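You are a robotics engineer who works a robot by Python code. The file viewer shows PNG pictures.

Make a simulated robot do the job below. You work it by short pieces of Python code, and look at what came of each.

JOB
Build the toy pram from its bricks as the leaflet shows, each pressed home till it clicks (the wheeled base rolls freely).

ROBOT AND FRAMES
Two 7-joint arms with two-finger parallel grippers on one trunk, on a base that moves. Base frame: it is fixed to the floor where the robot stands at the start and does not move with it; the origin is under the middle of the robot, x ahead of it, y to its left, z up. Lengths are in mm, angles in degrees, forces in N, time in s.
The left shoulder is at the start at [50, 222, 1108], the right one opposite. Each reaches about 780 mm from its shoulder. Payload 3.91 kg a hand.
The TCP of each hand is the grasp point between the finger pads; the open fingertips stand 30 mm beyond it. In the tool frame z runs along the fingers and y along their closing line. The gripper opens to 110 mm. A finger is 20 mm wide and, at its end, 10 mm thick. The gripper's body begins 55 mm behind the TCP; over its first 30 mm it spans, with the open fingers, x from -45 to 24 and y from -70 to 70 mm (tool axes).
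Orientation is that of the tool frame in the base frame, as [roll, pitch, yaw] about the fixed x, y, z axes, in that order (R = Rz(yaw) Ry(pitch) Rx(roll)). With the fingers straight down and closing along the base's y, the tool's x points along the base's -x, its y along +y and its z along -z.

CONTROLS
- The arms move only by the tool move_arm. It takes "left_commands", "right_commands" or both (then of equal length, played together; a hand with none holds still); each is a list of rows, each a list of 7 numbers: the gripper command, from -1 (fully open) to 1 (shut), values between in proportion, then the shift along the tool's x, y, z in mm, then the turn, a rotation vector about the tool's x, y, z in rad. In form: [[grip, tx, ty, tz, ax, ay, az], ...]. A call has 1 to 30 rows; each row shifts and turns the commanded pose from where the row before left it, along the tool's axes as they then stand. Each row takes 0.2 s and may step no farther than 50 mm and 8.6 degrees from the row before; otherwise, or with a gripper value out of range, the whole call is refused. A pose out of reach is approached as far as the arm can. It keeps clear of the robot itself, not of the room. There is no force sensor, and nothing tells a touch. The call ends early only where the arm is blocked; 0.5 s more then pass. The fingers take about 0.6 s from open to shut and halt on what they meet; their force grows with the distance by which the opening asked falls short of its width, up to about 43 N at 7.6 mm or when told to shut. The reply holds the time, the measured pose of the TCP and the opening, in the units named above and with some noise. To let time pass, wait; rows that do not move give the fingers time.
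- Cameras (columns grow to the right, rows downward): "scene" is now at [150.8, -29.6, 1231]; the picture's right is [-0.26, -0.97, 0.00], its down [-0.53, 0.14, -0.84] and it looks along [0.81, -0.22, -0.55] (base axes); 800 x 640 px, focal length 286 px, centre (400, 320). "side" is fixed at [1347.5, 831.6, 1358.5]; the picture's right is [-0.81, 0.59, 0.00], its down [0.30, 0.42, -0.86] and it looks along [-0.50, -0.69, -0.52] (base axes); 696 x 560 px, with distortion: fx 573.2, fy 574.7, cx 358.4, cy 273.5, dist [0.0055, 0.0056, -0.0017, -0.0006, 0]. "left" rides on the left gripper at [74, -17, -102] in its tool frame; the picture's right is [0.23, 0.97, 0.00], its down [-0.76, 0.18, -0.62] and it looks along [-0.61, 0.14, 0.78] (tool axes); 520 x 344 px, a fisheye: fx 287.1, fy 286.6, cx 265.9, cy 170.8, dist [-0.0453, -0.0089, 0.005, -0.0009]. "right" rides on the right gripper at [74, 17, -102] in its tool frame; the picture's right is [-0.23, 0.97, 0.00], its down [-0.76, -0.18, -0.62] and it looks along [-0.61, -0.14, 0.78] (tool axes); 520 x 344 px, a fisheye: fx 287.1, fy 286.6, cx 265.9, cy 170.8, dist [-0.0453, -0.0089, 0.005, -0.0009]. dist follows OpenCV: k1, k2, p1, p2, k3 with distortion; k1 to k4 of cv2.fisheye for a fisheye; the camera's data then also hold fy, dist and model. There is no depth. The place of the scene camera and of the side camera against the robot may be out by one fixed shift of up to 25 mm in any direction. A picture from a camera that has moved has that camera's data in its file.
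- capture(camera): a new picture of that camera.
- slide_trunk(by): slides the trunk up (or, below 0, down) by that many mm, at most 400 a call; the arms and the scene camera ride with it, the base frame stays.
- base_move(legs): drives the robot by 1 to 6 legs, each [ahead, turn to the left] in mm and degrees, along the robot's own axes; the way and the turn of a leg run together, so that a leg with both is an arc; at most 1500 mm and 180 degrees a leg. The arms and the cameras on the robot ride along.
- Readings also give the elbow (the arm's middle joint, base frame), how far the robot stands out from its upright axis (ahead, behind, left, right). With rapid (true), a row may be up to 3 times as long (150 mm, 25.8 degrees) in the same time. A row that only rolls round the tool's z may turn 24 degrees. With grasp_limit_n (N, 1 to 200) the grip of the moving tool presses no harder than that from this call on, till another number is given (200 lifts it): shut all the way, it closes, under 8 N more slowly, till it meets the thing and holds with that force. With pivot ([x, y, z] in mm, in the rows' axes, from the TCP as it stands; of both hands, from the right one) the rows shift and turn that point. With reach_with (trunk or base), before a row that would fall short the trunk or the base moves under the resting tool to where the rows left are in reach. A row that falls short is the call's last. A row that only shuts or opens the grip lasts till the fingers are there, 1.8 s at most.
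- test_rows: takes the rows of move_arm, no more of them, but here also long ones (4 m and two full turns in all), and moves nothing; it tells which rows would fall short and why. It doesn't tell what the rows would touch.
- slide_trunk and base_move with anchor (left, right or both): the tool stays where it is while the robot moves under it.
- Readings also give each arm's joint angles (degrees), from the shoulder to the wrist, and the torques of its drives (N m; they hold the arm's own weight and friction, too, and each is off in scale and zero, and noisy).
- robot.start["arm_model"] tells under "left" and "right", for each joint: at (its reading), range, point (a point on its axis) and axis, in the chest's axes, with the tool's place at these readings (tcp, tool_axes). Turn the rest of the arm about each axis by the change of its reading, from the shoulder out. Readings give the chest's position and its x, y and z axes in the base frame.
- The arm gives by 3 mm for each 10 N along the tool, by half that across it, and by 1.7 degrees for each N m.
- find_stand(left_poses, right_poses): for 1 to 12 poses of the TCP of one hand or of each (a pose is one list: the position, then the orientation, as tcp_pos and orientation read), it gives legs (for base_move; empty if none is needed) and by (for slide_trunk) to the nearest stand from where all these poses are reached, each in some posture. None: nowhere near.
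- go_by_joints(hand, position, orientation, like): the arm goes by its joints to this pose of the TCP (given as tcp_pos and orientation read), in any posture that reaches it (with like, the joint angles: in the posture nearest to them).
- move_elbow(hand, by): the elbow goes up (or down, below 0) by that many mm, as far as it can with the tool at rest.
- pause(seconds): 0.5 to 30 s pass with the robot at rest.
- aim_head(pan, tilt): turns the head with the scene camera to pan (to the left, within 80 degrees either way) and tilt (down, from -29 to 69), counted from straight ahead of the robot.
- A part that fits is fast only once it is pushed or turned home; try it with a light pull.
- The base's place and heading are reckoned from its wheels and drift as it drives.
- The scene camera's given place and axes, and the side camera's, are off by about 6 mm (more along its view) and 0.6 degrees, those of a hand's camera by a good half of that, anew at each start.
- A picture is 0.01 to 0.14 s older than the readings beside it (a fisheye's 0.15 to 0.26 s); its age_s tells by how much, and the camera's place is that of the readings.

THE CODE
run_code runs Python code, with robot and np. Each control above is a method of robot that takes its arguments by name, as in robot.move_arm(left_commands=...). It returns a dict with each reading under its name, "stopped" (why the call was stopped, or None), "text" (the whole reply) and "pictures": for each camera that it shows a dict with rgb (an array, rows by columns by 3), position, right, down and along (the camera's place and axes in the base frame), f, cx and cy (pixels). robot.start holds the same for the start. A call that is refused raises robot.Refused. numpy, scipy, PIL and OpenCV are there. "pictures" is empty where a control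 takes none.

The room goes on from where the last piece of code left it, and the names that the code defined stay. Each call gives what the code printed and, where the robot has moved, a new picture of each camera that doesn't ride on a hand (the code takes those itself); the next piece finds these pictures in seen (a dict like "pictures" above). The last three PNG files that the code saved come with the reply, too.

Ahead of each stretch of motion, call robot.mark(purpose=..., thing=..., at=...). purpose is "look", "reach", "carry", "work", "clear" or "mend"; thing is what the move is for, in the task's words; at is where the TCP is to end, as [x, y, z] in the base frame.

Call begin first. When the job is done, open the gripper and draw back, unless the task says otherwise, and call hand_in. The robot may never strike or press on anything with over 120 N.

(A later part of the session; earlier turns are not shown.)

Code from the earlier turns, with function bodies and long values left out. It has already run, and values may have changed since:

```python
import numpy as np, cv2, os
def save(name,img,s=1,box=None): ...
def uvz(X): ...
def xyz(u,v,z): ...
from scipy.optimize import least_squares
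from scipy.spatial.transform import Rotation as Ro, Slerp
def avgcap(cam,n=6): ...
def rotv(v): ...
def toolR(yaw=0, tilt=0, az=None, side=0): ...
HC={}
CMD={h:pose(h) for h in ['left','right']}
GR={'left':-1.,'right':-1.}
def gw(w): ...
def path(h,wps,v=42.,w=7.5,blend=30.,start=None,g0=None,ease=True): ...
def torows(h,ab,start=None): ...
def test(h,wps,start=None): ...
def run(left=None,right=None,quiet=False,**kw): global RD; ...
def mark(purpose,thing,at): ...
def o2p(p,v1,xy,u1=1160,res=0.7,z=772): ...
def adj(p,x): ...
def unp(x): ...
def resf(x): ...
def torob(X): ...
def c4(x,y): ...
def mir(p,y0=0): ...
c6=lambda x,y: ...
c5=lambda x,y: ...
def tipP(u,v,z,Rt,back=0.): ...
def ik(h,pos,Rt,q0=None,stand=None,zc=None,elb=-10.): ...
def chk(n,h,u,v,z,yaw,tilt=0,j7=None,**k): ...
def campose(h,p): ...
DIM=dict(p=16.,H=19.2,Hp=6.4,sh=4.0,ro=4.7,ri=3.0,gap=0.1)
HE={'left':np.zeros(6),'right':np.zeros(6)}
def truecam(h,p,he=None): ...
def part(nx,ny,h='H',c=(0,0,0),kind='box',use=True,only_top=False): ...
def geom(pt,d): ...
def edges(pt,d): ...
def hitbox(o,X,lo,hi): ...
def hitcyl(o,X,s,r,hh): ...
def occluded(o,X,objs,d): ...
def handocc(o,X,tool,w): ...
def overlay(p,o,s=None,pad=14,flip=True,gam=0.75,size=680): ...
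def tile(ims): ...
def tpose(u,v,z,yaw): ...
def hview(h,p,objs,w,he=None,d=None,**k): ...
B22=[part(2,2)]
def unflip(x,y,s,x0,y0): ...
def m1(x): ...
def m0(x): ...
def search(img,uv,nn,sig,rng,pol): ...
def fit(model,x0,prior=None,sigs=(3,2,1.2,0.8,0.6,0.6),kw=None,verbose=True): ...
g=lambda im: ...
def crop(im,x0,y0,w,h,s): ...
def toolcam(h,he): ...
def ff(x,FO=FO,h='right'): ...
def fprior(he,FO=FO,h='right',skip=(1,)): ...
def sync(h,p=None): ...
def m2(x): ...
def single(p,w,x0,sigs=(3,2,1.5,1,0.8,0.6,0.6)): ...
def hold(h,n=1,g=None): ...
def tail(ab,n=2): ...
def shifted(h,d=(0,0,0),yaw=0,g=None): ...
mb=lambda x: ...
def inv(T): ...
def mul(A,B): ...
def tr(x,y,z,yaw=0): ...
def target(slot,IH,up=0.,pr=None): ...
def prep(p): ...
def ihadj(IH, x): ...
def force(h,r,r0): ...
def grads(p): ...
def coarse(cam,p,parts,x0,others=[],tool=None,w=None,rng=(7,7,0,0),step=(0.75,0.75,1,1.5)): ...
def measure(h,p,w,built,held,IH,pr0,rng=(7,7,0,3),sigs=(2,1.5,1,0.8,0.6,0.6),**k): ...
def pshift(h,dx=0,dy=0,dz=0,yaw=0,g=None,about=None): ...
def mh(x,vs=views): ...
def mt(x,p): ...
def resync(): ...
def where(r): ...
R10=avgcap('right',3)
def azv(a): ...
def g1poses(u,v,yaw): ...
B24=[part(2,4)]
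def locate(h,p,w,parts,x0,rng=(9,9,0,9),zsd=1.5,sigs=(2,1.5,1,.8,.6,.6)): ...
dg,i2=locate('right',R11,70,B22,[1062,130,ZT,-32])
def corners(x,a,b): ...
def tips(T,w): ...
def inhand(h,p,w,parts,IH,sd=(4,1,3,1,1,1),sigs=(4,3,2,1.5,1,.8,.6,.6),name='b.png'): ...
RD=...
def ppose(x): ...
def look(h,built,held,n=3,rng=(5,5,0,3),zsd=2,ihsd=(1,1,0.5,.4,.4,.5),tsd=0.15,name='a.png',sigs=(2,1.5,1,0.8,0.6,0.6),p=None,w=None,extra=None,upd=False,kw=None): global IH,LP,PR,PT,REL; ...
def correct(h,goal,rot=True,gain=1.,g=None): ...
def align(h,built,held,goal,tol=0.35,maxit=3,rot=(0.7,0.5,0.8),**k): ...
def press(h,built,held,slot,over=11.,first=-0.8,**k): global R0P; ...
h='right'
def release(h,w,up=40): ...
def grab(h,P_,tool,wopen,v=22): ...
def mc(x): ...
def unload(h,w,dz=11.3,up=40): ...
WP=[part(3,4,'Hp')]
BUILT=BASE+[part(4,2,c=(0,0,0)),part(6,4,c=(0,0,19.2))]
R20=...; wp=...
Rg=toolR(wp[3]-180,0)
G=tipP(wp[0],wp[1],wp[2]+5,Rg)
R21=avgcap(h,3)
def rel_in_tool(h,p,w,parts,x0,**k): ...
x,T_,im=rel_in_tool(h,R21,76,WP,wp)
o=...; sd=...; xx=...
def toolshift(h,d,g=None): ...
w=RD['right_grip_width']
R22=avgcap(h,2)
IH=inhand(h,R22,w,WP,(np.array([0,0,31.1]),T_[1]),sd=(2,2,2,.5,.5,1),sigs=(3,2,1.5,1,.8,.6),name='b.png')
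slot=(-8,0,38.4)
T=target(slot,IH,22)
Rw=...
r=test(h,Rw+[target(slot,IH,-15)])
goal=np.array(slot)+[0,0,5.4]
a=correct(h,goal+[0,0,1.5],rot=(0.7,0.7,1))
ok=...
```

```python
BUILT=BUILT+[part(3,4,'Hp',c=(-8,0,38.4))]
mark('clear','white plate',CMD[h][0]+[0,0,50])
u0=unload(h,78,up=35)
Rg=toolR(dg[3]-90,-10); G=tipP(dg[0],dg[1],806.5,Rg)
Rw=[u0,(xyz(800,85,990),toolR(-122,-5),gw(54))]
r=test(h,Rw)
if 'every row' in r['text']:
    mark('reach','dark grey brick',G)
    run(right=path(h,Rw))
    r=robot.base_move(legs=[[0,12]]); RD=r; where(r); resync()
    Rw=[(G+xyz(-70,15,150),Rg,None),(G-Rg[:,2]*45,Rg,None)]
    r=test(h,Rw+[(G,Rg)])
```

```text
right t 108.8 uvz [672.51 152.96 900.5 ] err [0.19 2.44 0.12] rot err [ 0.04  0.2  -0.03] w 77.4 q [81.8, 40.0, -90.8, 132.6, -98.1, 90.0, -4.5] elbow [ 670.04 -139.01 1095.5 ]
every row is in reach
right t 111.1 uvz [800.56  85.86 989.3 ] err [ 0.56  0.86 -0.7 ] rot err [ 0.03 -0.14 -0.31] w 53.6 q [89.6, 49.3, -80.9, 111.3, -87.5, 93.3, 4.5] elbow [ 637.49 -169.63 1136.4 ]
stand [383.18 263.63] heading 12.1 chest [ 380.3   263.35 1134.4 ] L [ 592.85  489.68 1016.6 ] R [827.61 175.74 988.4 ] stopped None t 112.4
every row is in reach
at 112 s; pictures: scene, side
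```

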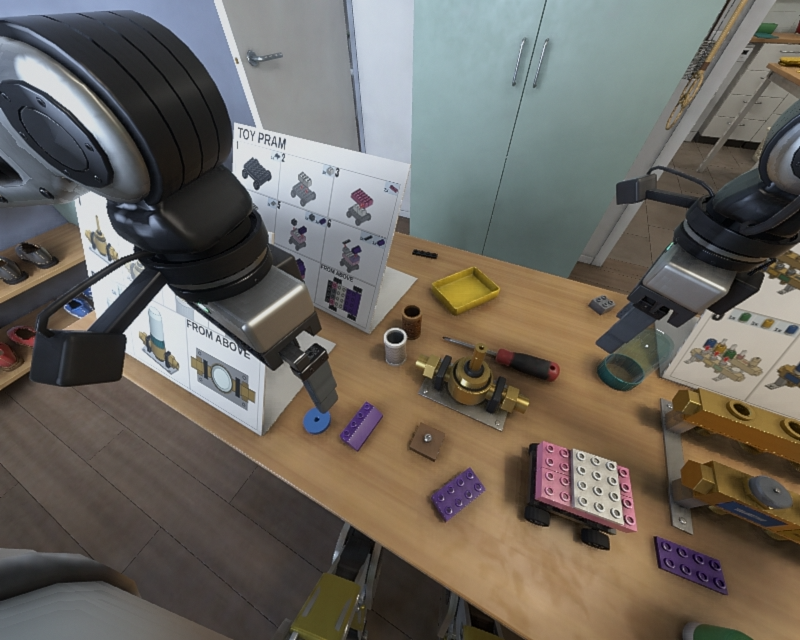

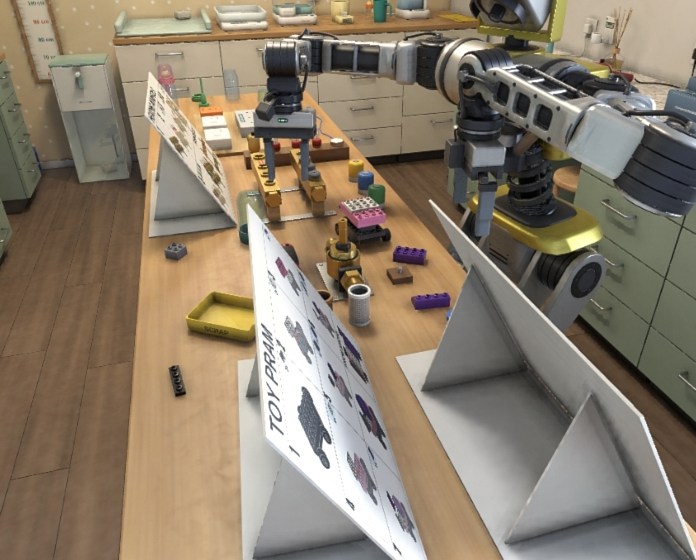

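```python
run(right=tail(path(h,Rw),3))
R23=avgcap(h,3); save('a.png',R23['rgb'][::-1,::-1].copy(),2)
dg2,im=locate(h,R23,54,B22,[dg[0],dg[1],798.5,dg[3]+90]); save('b.png',im)
```

```text
right t 114.8 uvz [1056.57  117.53  880.6 ] err [-0.18 -2.17  0.24] rot err [ 0.18 -0.26  0.09] w 53.6 q [80.2, 27.3, -81.1, 39.2, -93.8, 77.1, -29.7] elbow [ 765.09   -3.3  1089.5 ]
[1064.44  129.89  798.4    52.08] sd [0.1  0.08 0.45 0.23] score 0.82
at 115 s; pictures: scene, side, a.png, b.png
```

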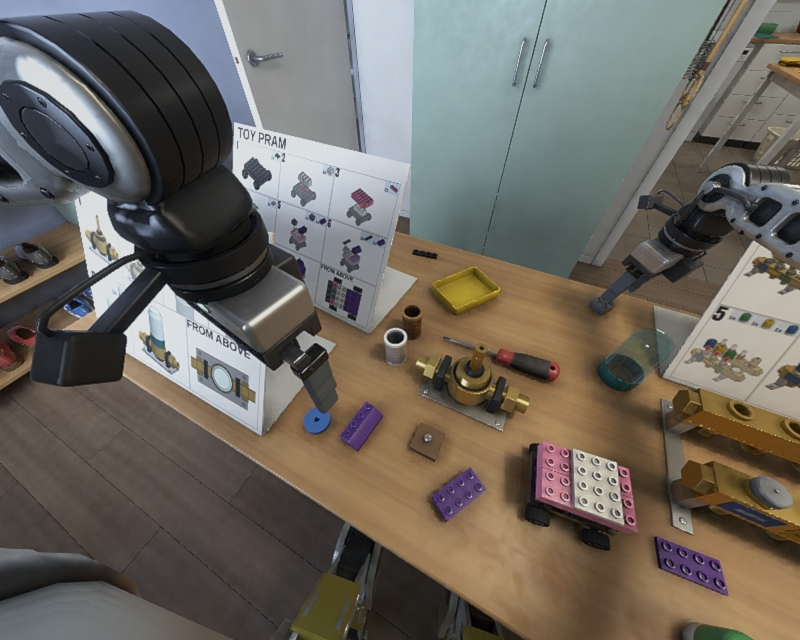

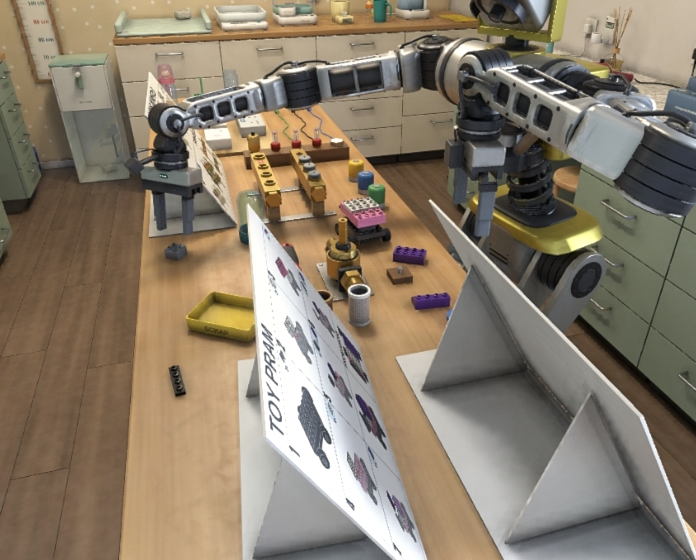

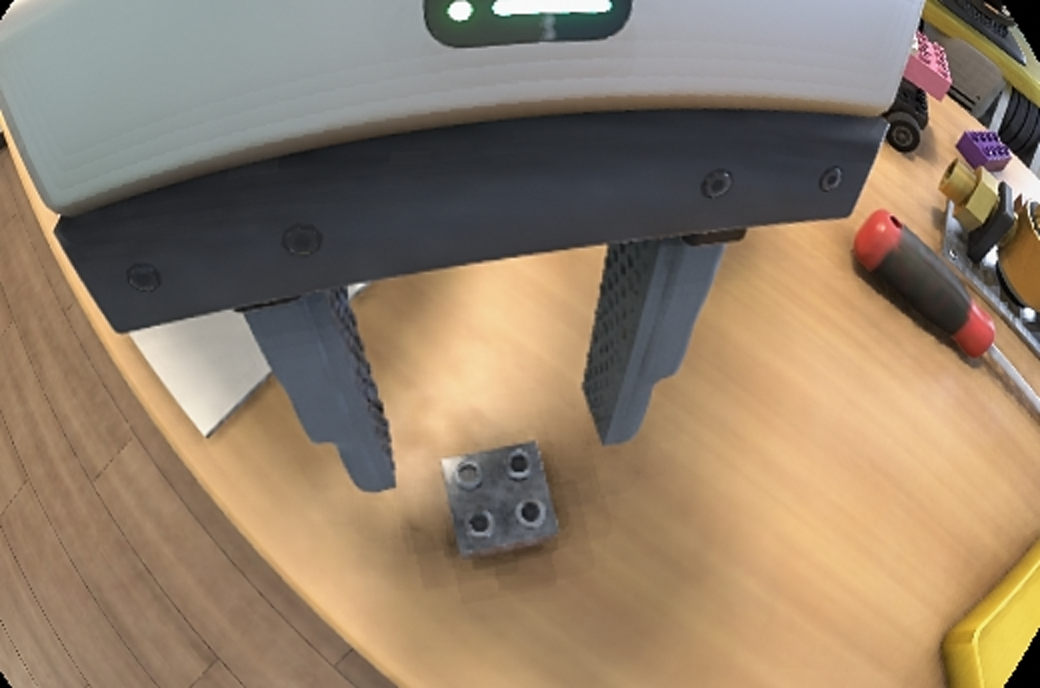

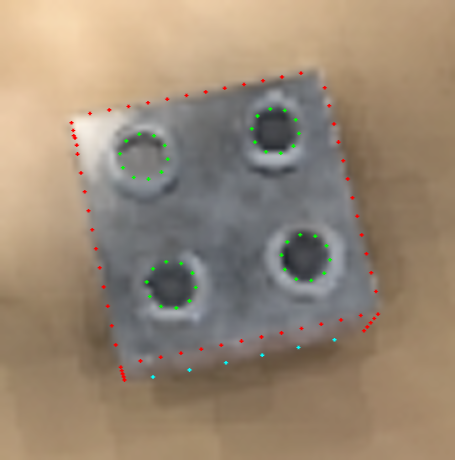

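```python
sync(h,R23)
Rg=toolR(dg2[3]-180,-10); G=tipP(dg2[0],dg2[1],dg2[2]+8.5,Rg)+azv(dg2[3])*4.5
IH=grab(h,tpose(*dg2),(G,Rg),54); w=RD['right_grip_width']
R24=avgcap(h,2); IH=inhand(h,R24,w,B22,IH,sd=(3,3,3,.7,.7,1),name='b.png')
slot=(-48,0,38.4); PR=np.array([671,158.5,830.3,97.4])
HB=(322,251,12.1)
def holdpose(x,z,th,back=0.):
    Rt=toolR(PR[3]-180,th); P_=mul(tpose(*PR),tr(x,0,z))[0]; return (P_-Rt[:,2]*(30+back),Rt)
for st in (HB,(340,255,12.1),(300,246,12.1)):
    for th_ in (45,52):
        p_,R_=holdpose(30,29,th_); q,e,bad,pts=ik('left',p_,R_,q0=[80,40,-70,100,90,-60,10],stand=st,zc=1134,elb=20); print(st,th_,q.round(),bad,'elbow',pts[3].round(),'wrist',pts[5].round(),'cam',uvz(p_+R_@HC['left'][0]).round())
    T=target(slot,IH); q,e,bad,pts=ik('right',*T,q0=[80,40,-90,130,-90,90,0],stand=st,zc=1134); print('  right',q.round(),bad,'cam',uvz(T[0]+T[1]@HC['right'][0]).round())
```

```text
right settled [1055.92  118.24  880.86] off [-0.83 -1.47  0.5 ] [ 0.16 -0.3   0.02]
right t 116.5 uvz [1066.15  129.73  837.9 ] err [2.15 0.4  1.46] rot err [ 0.02  0.36 -0.13] w 30.1 q [77.4, 17.3, -80.8, 21.3, -93.2, 73.1, -37.7] elbow [ 764.94   47.15 1075.6 ]
 pts 109 wrms px 0.46
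adj [-1.62 -0.01 -2.87 -0.27 -0.42  0.26] sd [0.17 0.14 0.31 0.4  0.31 0.19] pos [-8.    0.01 40.14]
(322, 251, 12.1) 45 [  83.   19. -106.  110.   79.  -30.   -2.] [] elbow [ 587.  614. 1094.] wrist [ 647.  343. 1015.] cam [632. 331. 901.]
(322, 251, 12.1) 52 [  81.   21. -108.  110.   80.  -21.   -7.] [] elbow [ 579.  626. 1084.] wrist [645. 360. 995.] cam [631. 335. 883.]
  right [ 76.  69. -83. 133. -94.  80. -21.] [] cam [ 688.  170. 1022.]
(340, 255, 12.1) 45 [  83.   18. -107.  113.   72.  -30.    5.] [] elbow [ 606.  617. 1094.] wrist [ 647.  343. 1015.] cam [632. 331. 901.]
(340, 255, 12.1) 52 [  81.   21. -109.  113.   70.  -21.    3.] [] elbow [ 597.  630. 1084.] wrist [645. 360. 995.] cam [631. 335. 883.]
  right [ 75.  71. -82. 137. -95.  80. -19.] [] cam [ 688.  170. 1022.]
(300, 246, 12.1) 45 [  83.   18. -106.  105.   87.  -30.  -11.] [] elbow [ 566.  608. 1094.] wrist [ 647.  343. 1015.] cam [632. 331. 901.]
(300, 246, 12.1) 52 [  81.   21. -107.  105.   91.  -22.  -19.] [] elbow [ 557.  620. 1084.] wrist [645. 360. 995.] cam [631. 335. 883.]
  right [ 77.  66. -84. 128. -93.  80. -23.] [] cam [ 688.  170. 1022.]
at 117 s; pictures: scene, side, b.png
```

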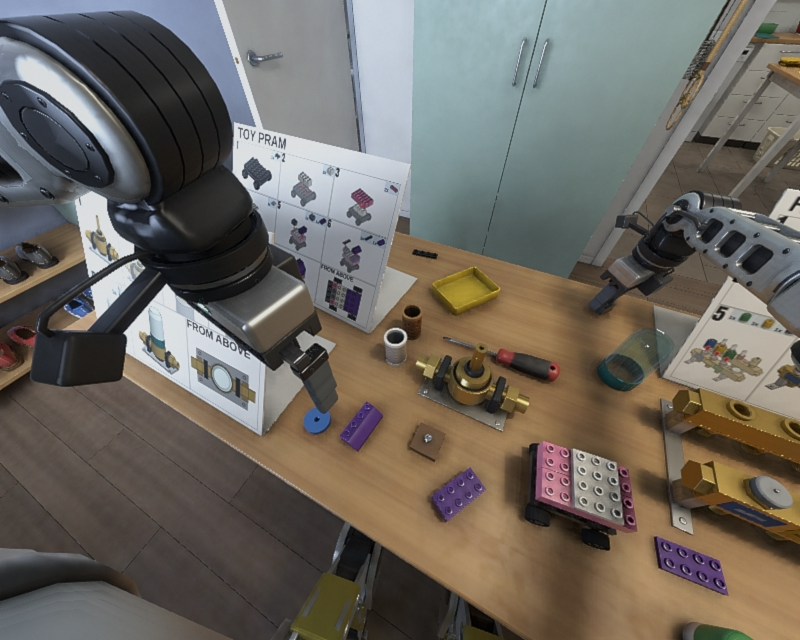

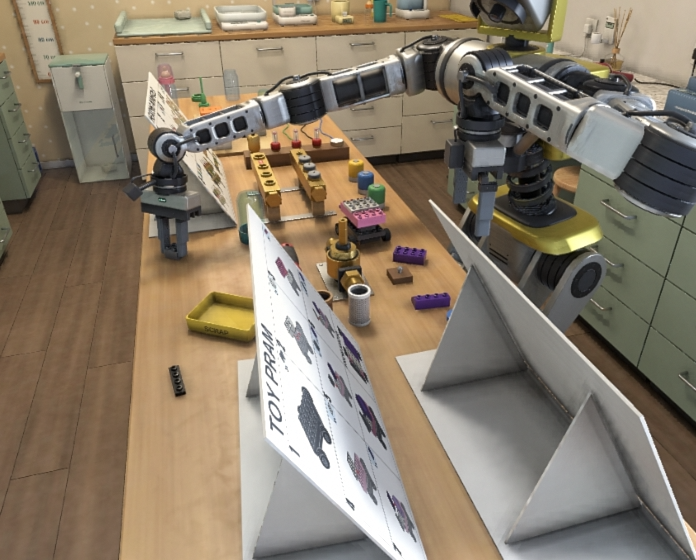

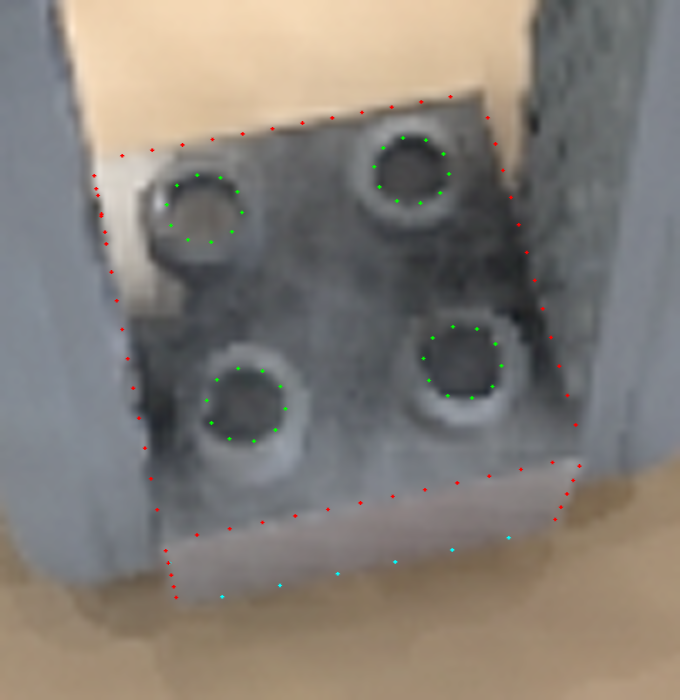

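```python
mark('carry','dark grey brick',target(slot,IH)[0])
Rw=[(CMD[h][0]+xyz(-8,4,60),CMD[h][1],None),(xyz(985,160,985),toolR(-118,-10),None),(xyz(790,125,985),toolR(-95,-10),None)]
r=test(h,Rw)
if 'every row' in r['text']:
    run(right=path(h,Rw))
    r=robot.base_move(legs=[[-60,0]]); RD=r; where(r); resync()
    R25=avgcap(h,3); look(h,BUILT,B22,p=R25,upd=True,rng=(10,10,0,3),ihsd=(1,1,1,.7,.7,.7))
    T=target((-52,0,38.4),IH,24)
    Hp=holdpose(31,29,45); Hpre=holdpose(31,29,45,55)
    Lw=[(xyz(600,370,1000),toolR(-45,22),gw(95)),(Hpre[0]+xyz(-3,25,25),Hpre[1],gw(88)),(Hpre[0],Hpre[1],gw(88))]
    Rw=[(T[0]+[0,0,15],T[1],None),(T[0],T[1],None)]
    r=robot.test_rows(left_commands=torows('left',[(a[0],a[1],0) for a in Lw+[Hp]]),right_commands=torows('right',[(a[0],a[1],0) for a in Rw+[T,target(slot,IH,-10)]])); print(r['text'])
```

```text
every row is in reach
right t 119.2 uvz [791.54 125.1  986.2 ] err [1.54 0.1  1.2 ] rot err [-0.08  0.21 -0.17] w 30.1 q [84.0, 64.1, -75.7, 122.1, -84.6, 89.4, -14.9] elbow [ 673.67 -169.34 1125.7 ]
stand [321.76 249.52] heading 11.7 chest [ 322.09  250.7  1137.7 ] L [ 533.28  478.14 1017.2 ] R [733.6  113.17 986.2 ] stopped None t 120.4
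 pts 603 wrms px 0.38
 score 0.93 pram [671.3  158.49 831.35  97.52   0.16   0.01] sd [0.08 0.07 0.13 0.05]
 hand adj [ 0.46  0.33  1.    0.67  0.06 -0.07] sd [0.15 0.16 0.27] ih [-7.39 -0.32 39.23] 
 REL [-54.8  -54.62 115.13   0.58  -0.34 -12.33]
every row is in reach
at 120 s; pictures: scene, side, a.png
```

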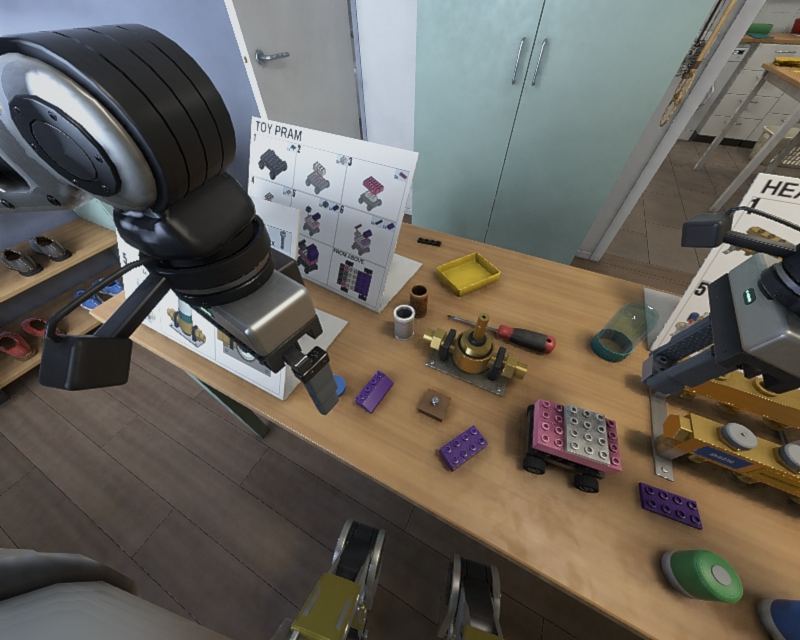

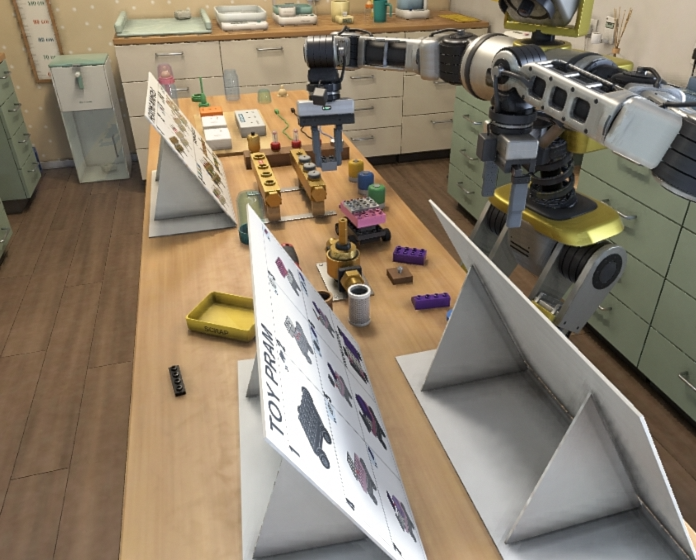

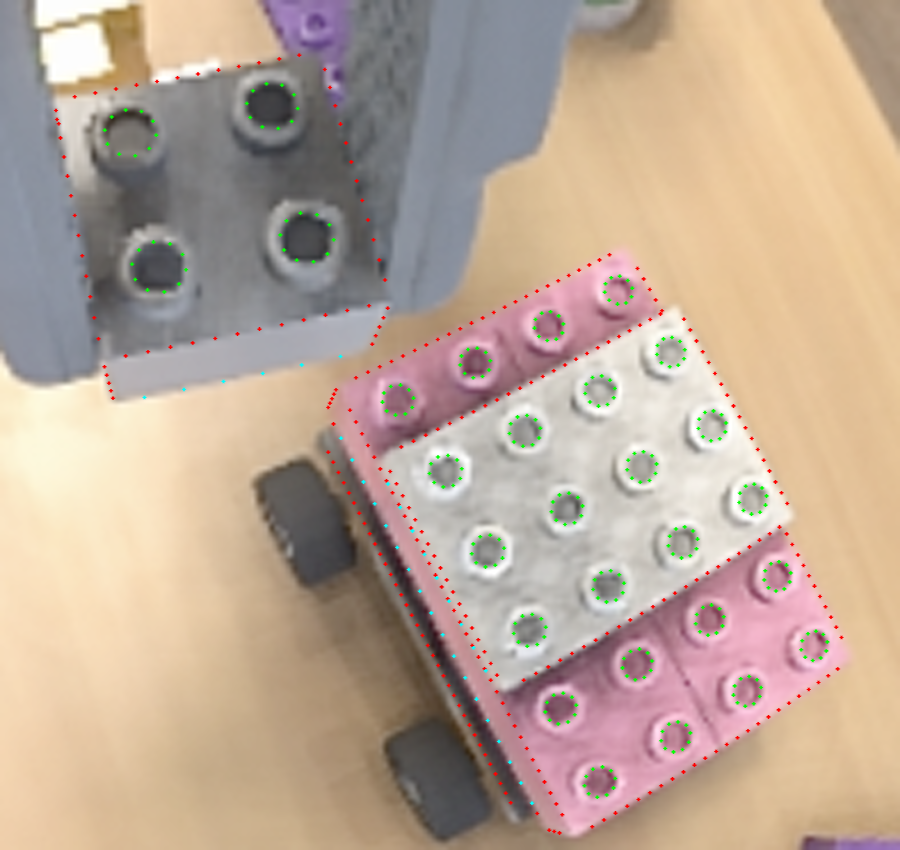

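```python
run(left=tail(path('left',Lw),3),right=path('right',Rw))
look(h,BUILT,B22,upd=True,name='b.png')
L2=avgcap('left',3); save('a.png',L2['rgb'][::-1,::-1].copy(),2.4)
print(mul(inv(tpose(*PR)),campose('left',L2))[0], mul(inv(tpose(*PR)),Hpre)[0])
```

```text
left t 123.8 uvz [658.98 246.3  920.7 ] err [-0.39 -2.51  0.25] rot err [ 0.04  0.43 -0.15] w 88.3 q [67.5, 28.1, -81.7, 116.8, 78.9, -51.9, -10.4] elbow [ 547.24  651.12 1028.9 ]
right t 123.8 uvz [676.37 108.82 933.9 ] err [-1.69  1.16  0.24] rot err [0.23 0.24 0.13] w 30.1 q [77.1, 69.7, -78.3, 133.9, -90.0, 83.5, -22.0] elbow [ 591.79 -200.24 1107.4 ]
 pts 375 wrms px 0.39
 score 0.98 pram [672.23 158.26 829.68  97.33   0.09  -0.07] sd [0.13 0.13 0.13 0.05]
 hand adj [ 0.24  0.13  0.44  0.61 -0.23 -0.17] sd [0.14 0.17 0.28] ih [-7.08 -0.45 38.83] 
 REL [-52.12   2.22  62.92   0.74  -0.46   0.19]
[88.62  1.75 91.38] [91.46  1.2  90.77]
at 124 s; pictures: scene, side, b.png, a.png
```

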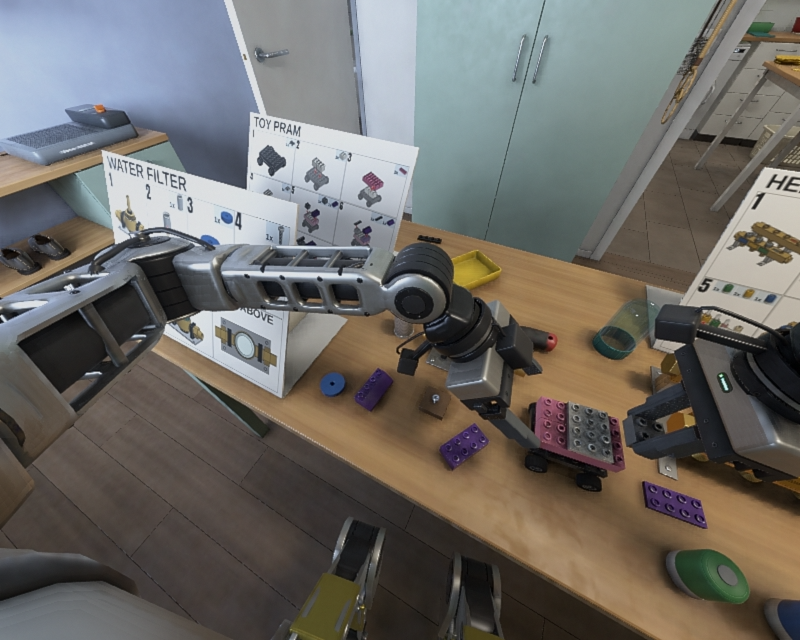

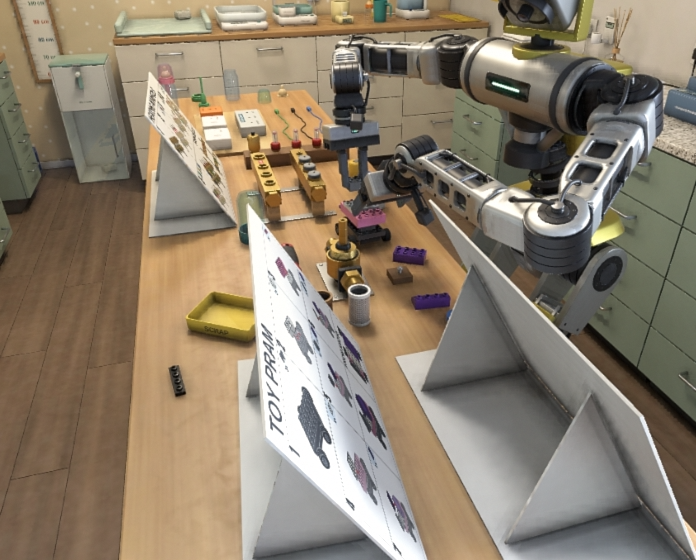

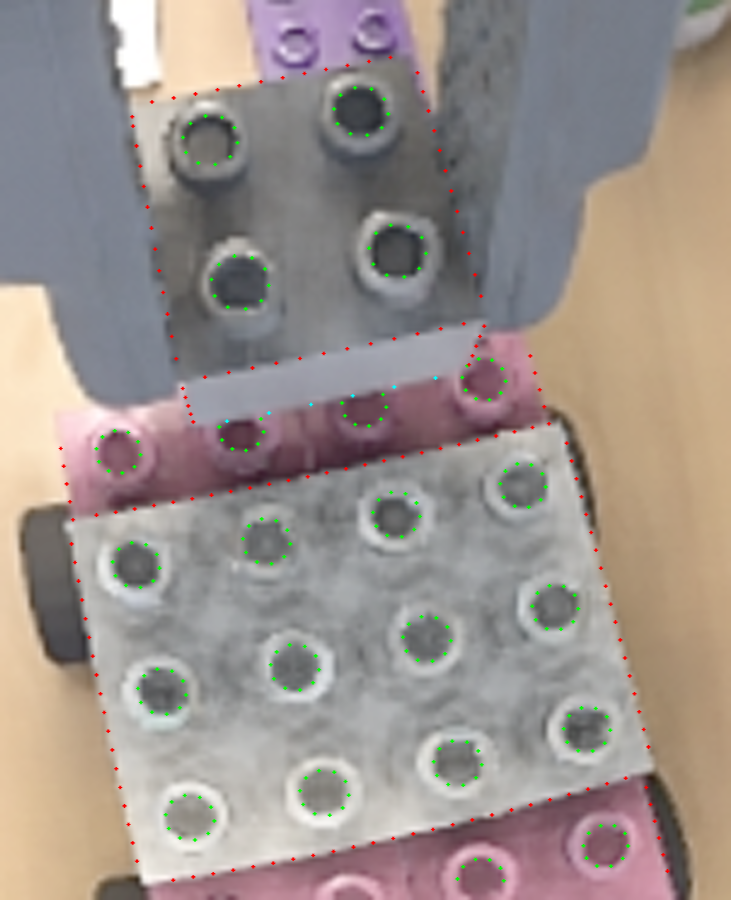

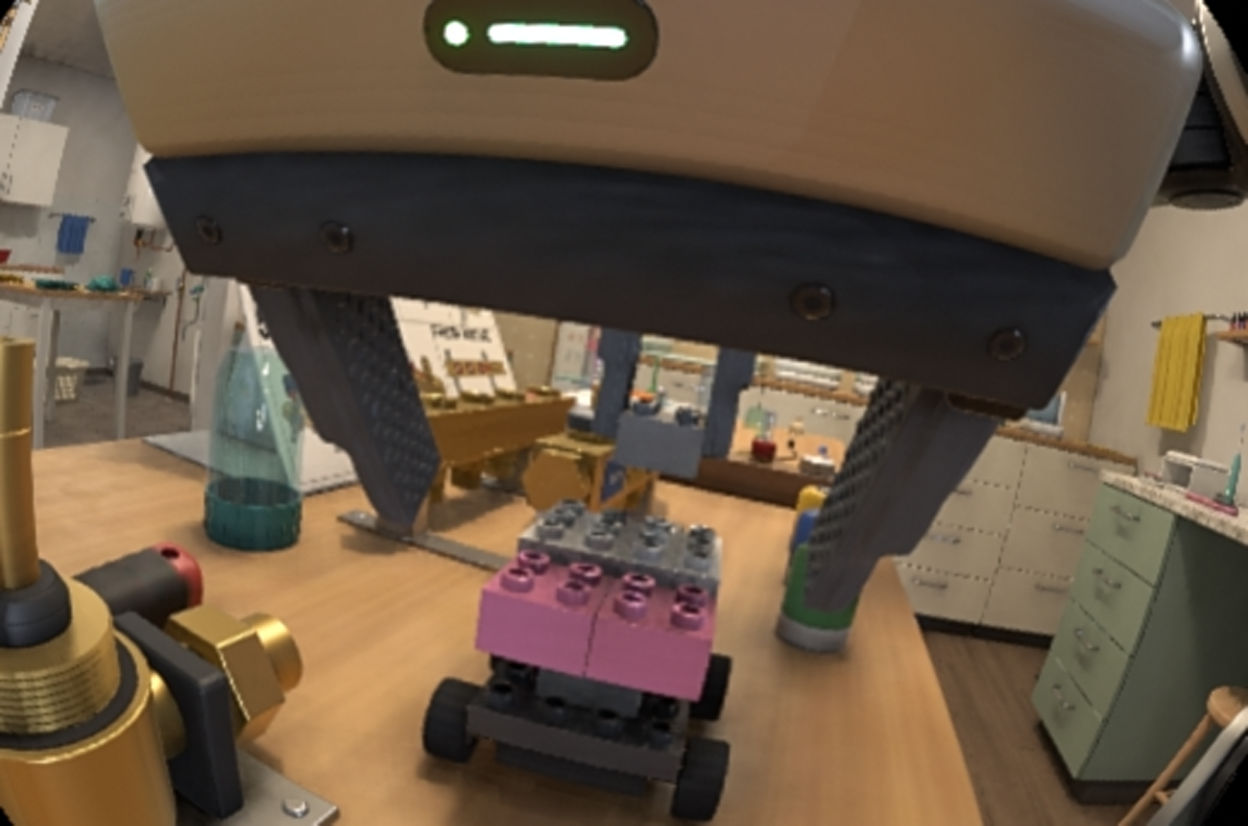

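```python
FOL=[((10,55.1),(369,122)),((-10,55.1),(353,156)),((10,-55.1),(165,88)),((-10,-55.1),(165,117)),((10,44.15),unflip(412,530,2.4,0,0)),((-10,44.15),unflip(440,462,2.4,0,0)),((10,-44.15),unflip(803,603,2.4,0,0))]
PRl=PR.copy()
def ml(x): return [hview('left',L2,[(BUILT,tpose(*x[:4]))],88.3,x[4:10])]
s=least_squares(lambda he:fprior(he,FOL,'left',()),np.zeros(6)); print(s.x,s.fun[:14]); HE['left']=s.x
xl,sc=coarse(truecam('left',L2),L2,BUILT,PR,[],campose('left',L2),88.3,(5,5,5,2),step=(1,1,1,1)); print(xl,sc)
xl,sd,o=fit(ml,np.r_[xl,s.x],prior=lambda x:np.r_[fprior(x[4:10],FOL,'left',()),(x[:4]-PR)/[2,2,2,1]],sigs=(2,1.5,1,.8,.6)); print(xl,sd)
HE['left']=xl[4:10].copy(); save('a.png',overlay(L2,o[0],size=800))
Tl=mul(inv(tpose(*xl[:4])),campose('left',L2)); print(Tl[0])
```

```text
[-2.95  1.26 -1.47 -0.04 -0.13  0.76] [-5.    7.22  1.1  -3.87  0.61 -1.16 -1.79  3.41  1.99 -0.84  1.86 -1.04
  0.68 -3.44]
[672.23 157.26 832.68  96.33] 0.6756207522942496
 pts 469 wrms px 0.53
[672.32 157.48 832.16  96.65  -2.43   1.16  -1.57   0.04  -0.21   0.36] [0.47 0.66 0.36 0.37 0.53 0.97 0.63 0.25 0.09 0.26]
[89.38  2.79 88.9 ]
at 124 s; pictures: a.png
```

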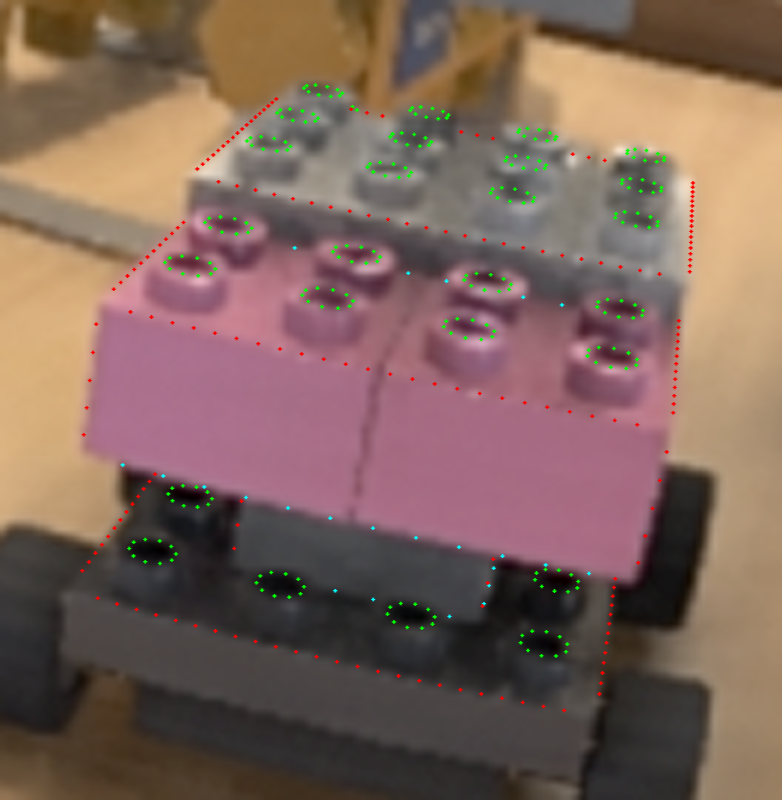

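```python
sync('left',L2)
Rt=toolR(97.0-180,45); P_=mul(tpose(672.3,157.6,831.3,97.0),tr(32,0,29))[0]; Hp=(P_-Rt[:,2]*30,Rt)
mark('reach','the pram, to steady it',Hp[0])
ab=path('left',[(Hp[0],Hp[1],gw(78))],v=18)
run(left=ab+[ab[-1]])
r=run(left=[(Hp[0],Hp[1],1.)],grasp_limit_n=22)
run(left=[shifted('left',(0,0,-2.0))]*2)
look(h,BUILT,B22,upd=True,name='b.png',tsd=0.6)
L3=avgcap('left',2); save('a.png',L3['rgb'][::-1,::-1].copy(),2)
```

```text
left settled [659.19 245.93 921.06] off [-0.18 -2.88  0.61] [-0.17  0.41  0.01]
left t 125.1 uvz [665.45 211.25 880.7 ] err [-0.36  0.83 -0.81] rot err [ 0.11 -0.06 -0.03] w 78.1 q [63.8, 21.1, -85.3, 109.9, 72.8, -49.1, -10.7] elbow [ 557.17  620.37 1006.5 ]
left t 130.3 uvz [665.51 211.38 880.9 ] err [-0.3   0.96 -0.61] rot err [ 0.01 -0.07 -0.13] w 62.7 q [63.7, 21.1, -85.3, 109.9, 72.7, -49.1, -10.6] elbow [ 557.17  620.37 1006.5 ]
left t 130.9 uvz [665.58 211.19 880.8 ] err [-0.23  0.77  1.29] rot err [-0.08 -0.15 -0.16] w 62.7 q [63.6, 21.2, -85.2, 109.9, 72.7, -48.9, -10.8] elbow [ 554.54  617.32 1005.9 ]
 pts 375 wrms px 0.37
 score 0.98 pram [671.83 157.37 829.51  97.78   0.2    0.37] sd [0.17 0.2  0.14 0.06]
 hand adj [-0.01 -0.03  0.11 -0.    0.08 -0.  ] sd [0.13 0.11 0.25] ih [-7.07 -0.42 38.72] 
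 REL [-51.74   2.4   62.83   0.61  -0.81  -0.27]
at 133 s; pictures: scene, side, b.png, a.png
```

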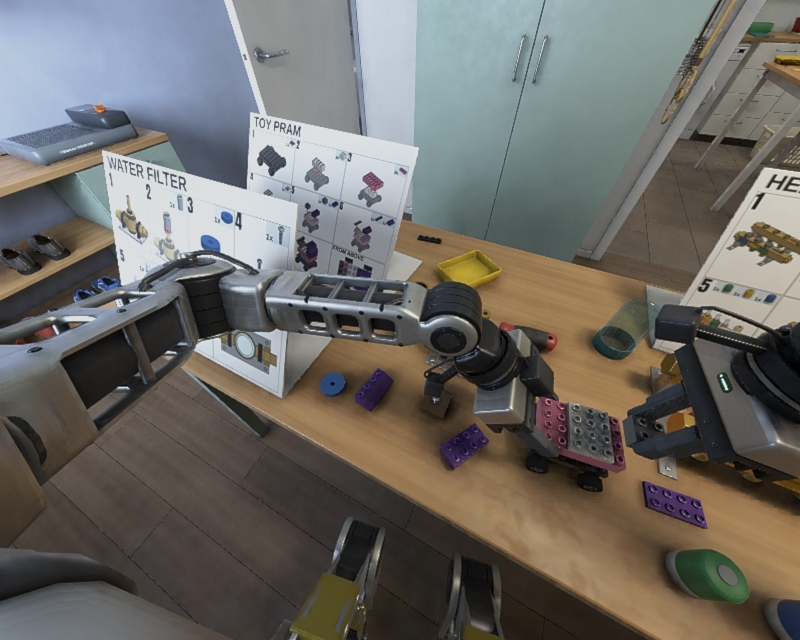

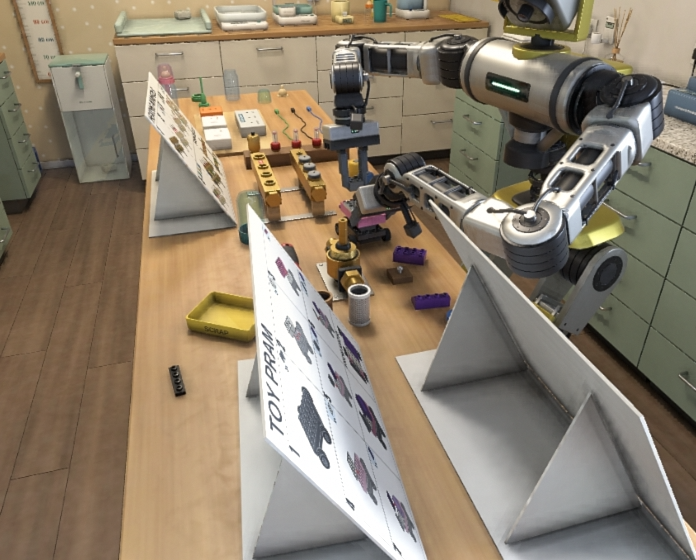

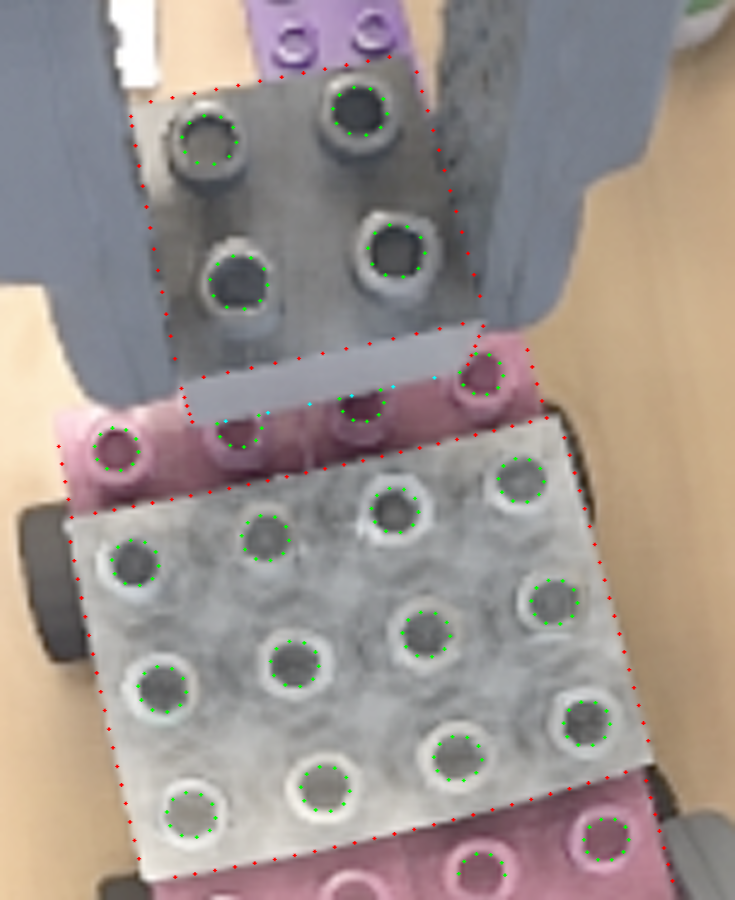

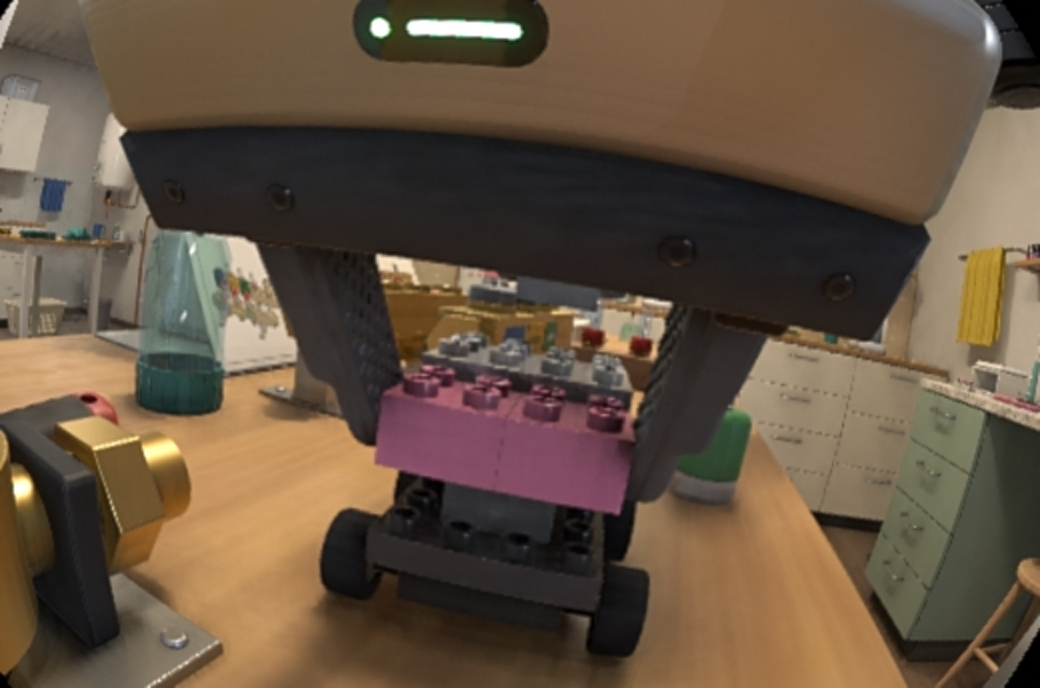

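```python
mark('carry','dark grey brick',target(slot,IH)[0])
goal=np.array(slot)+[0,0,5.4]
a=correct(h,goal+[-2.2,0,1.5],rot=(0.6,0.6,1))
run(right=tail(path(h,[a],v=10),3)); look(h,BUILT,B22,upd=True,tsd=0.4)
ok=align(h,BUILT,B22,goal+[-0.1,0,0],maxit=3,tol=0.45,tsd=0.4); print(ok)
if ok:
    mark('work','dark grey brick',target(slot,IH)[0])
    ok=press(h,BUILT,B22,slot,over=10,ihsd=(1,1,0.7,.4,1,.5),tsd=0.6); print(ok)
```

```text
right t 134.7 uvz [679.39 109.57 917.2 ] err [-0.53 -0.24  1.08] rot err [ 0.19  0.41 -0.17] w 30.1 q [75.0, 68.9, -79.8, 133.3, -93.4, 82.0, -22.0] elbow [ 591.44 -195.38 1103.6 ]
 pts 344 wrms px 0.36
 score 0.99 pram [671.34 157.7  829.29  97.58  -0.16   0.08] sd [0.16 0.18 0.13 0.06]
 hand adj [ 0.12 -0.21  0.16 -0.34 -0.15 -0.31] sd [0.13 0.15 0.24] ih [-6.93 -0.2  38.59] 
 REL [-51.06  -0.59  46.4    0.44  -0.19  -0.57]
right t 137.8 uvz [678.33 110.47 912.  ] err [-0.4  -2.23 -1.52] rot err [ 0.04  0.   -0.24] w 30.1 q [74.7, 68.4, -80.1, 133.7, -94.8, 81.8, -21.5] elbow [ 594.22 -194.82 1097.3 ]
 pts 344 wrms px 0.38
 score 0.96 pram [672.19 159.14 830.35  97.67  -0.12  -0.04] sd [0.15 0.19 0.12 0.06]
 hand adj [-0.07  0.   -0.16 -0.1   0.   -0.06] sd [0.13 0.12 0.25] ih [-7.02 -0.21 38.73] 
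 REL [-48.71  -0.44  43.61  -0.32   0.25  -0.1 ]
right t 140.8 uvz [677.73 112.48 912.9 ] err [-0.65 -0.69 -0.81] rot err [-0.05 -0.24 -0.32] w 30.1 q [74.7, 68.2, -80.1, 133.8, -94.8, 81.8, -21.2] elbow [ 595.94 -195.8  1097.2 ]
 pts 346 wrms px 0.40
 score 0.97 pram [671.34 157.98 830.83  97.56  -0.13   0.19] sd [0.15 0.19 0.12 0.06]
 hand adj [-0.    0.04 -0.   -0.01 -0.01 -0.04] sd [0.12 0.12 0.23] ih [-6.93 -0.25 38.59] 
 REL [-47.71  -0.01  43.82  -0.3    0.05  -0.05]
True
right t 142.2 uvz [678.31 113.54 907.5 ] err [-0.09  0.65  0.01] rot err [-0.19  0.04  0.1 ] w 30.1 q [74.0, 67.9, -80.5, 133.4, -95.4, 81.4, -21.7] elbow [ 595.47 -190.56 1096.2 ]
F [ 0.13  3.86 -4.5 ]
 pts 336 wrms px 0.42
 score 0.97 pram [672.21 160.17 829.62  97.97   0.4   -0.14] sd [0.16 0.19 0.12 0.06]
 hand adj [ 0.08 -0.   -0.08 -0.08 -0.28 -0.06] sd [0.23 0.12 0.32] ih [-6.87 -0.2  38.68] 
 REL [-47.91   0.22  39.02  -0.53   0.11  -0.03]
right t 145.5 uvz [677.68 113.21 907.  ] err [-0.72  0.32  9.51] rot err [0.57 0.35 0.23] w 30.1 q [73.5, 68.2, -80.4, 132.9, -95.0, 80.7, -22.6] elbow [ 592.82 -192.66 1094.8 ]
F [  2.     4.53 -23.05]
 pts 336 wrms px 0.41
 score 0.98 pram [671.28 159.59 829.36  97.71   0.01  -0.1 ] sd [0.16 0.19 0.12 0.06]
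 hand adj [-0.07 -0.03 -0.18 -0.1   0.01  0.07] sd [0.24 0.13 0.33] ih [-7.03 -0.18 38.75] 
 REL [-47.98   0.17  38.01   0.05  -0.43   0.41]
True
at 146 s; pictures: scene, side, a.png
```

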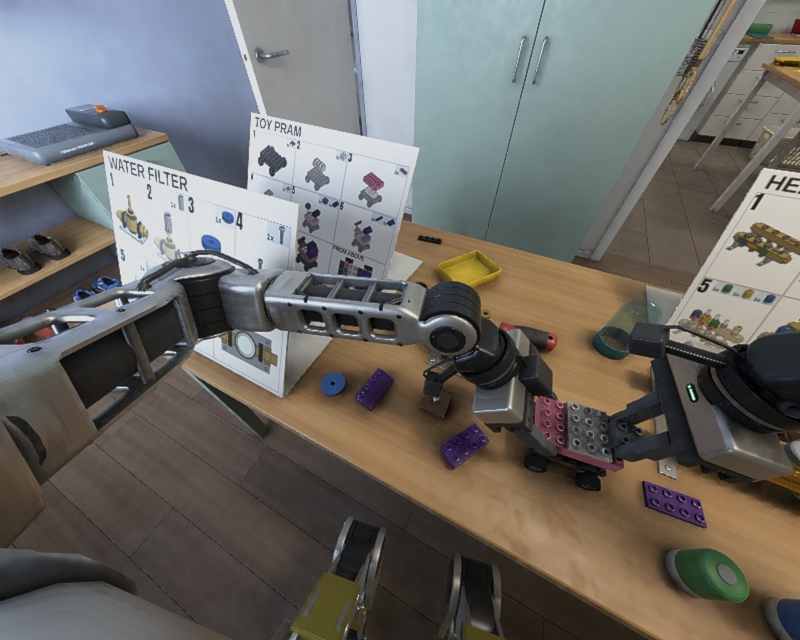

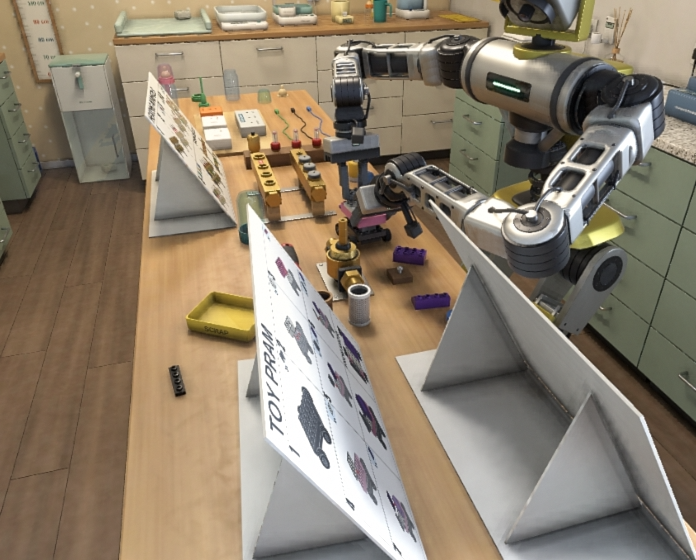

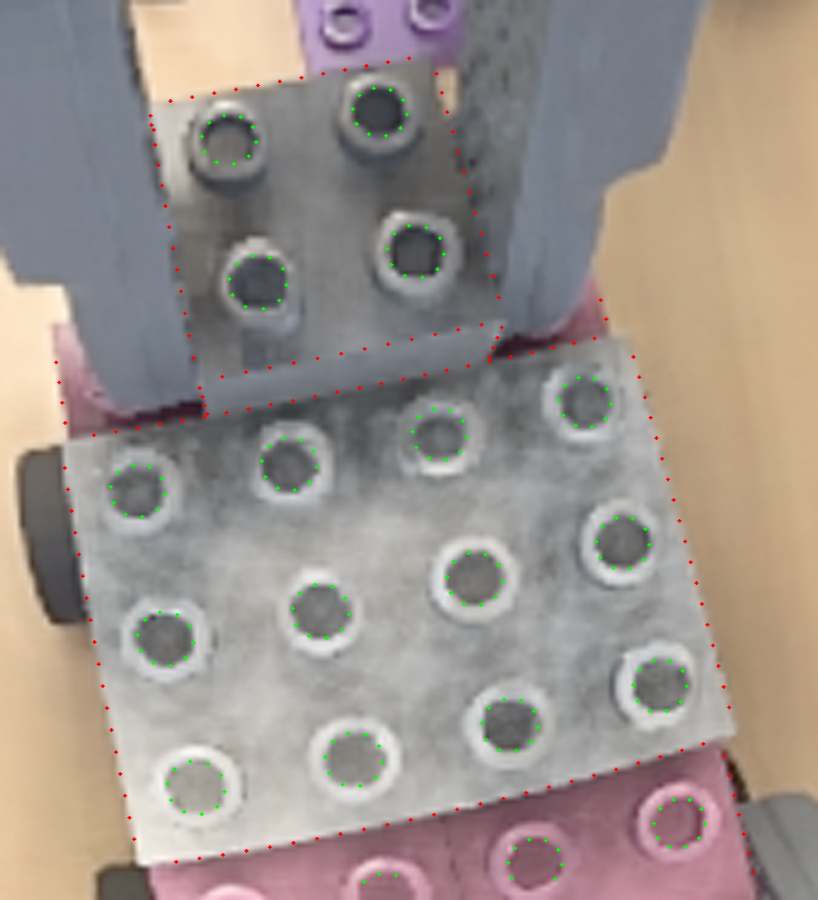

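```python
BUILT=BUILT+[part(2,2,c=(-48,0,38.4))]
pu,im=locate('right',R10,54,B24,[600,282,798.5,60],rng=(10,10,0,9))
def robpose(x,y,z,yaw,tilt=0):
    C=np.array(RD['chest position']); hd_=RD['robot x, y, heading'][2]
    return (np.array([C[0],C[1],0])+rotv([0,0,np.radians(hd_)])@[x,y,z],toolR(hd_+19.5+yaw,tilt))
mark('clear','dark grey brick',CMD[h][0]+[0,0,50])
u0=unload(h,46,dz=9.5,up=45)
a=shifted('left',(0,0,2.0)); run(left=[a,(a[0],a[1],gw(84))],grasp_limit_n=200)
park=robpose(264,170,1025,-20)
Lw=[(CMD['left'][0]-CMD['left'][1][:,2]*70,CMD['left'][1],None),(xyz(600,375,1000),toolR(-45,22),None),(park[0],park[1],None)]
Rg=toolR(pu[3]-180,0); G=tipP(pu[0],pu[1],798.5+6,Rg)
Rw=[u0,(xyz(655,150,985),toolR(-95,-5),gw(65)),(G+xyz(8,-20,110),Rg,gw(80)),(G+[0,0,45],Rg,gw(80))]
r=test('left',Lw); r2=test(h,Rw+[(G,Rg)])
if 'every row' in r['text'] and 'every row' in r2['text']:
    mark('reach','purple brick',G)
    pr_=path(h,Rw,v=36); pl_=path('left',Lw); print(len(pr_),len(pl_))
    # the right hand rises and waits a moment until the left is out of the way
    pr_=path(h,[u0],v=12)+path(h,Rw[1:],v=36,start=u0[:2],g0=u0[2])
    run(left=pl_,right=tail(pr_,3))
    R26=avgcap(h,3); save('a.png',R26['rgb'][::-1,::-1].copy(),2)
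    pu2,im=locate(h,R26,80,B24,pu); save('b.png',im)
```

```text
[607.51 281.28 796.7   58.48] sd [0.65 0.1  0.7  0.19] score 0.92
right t 147.2 uvz [678.1  112.61 905.9 ] err [-0.29 -0.27 -1.09] rot err [0.19 0.2  0.02] w 46.3 q [73.5, 68.2, -80.3, 133.3, -95.3, 81.0, -22.0] elbow [ 592.82 -192.66 1094.8 ]
left t 147.9 uvz [666.5 211.3 880.7] err [ 0.68  0.88 -0.81] rot err [ 0.03 -0.28 -0.12] w 83.7 q [63.8, 21.2, -85.1, 109.9, 72.9, -49.1, -10.9] elbow [ 559.45  620.54 1005.9 ]
every row is in reach
right hand would fall short: row 3, 4, 5 (row 3: the arm would meet the other arm; short by 8.0 mm and 2.0 degrees; the last pose is in reach with the trunk moved by -150.0 mm; with reach_with the robot looks for a place from which the rows are in reach)
at 148 s; pictures: scene, side
```

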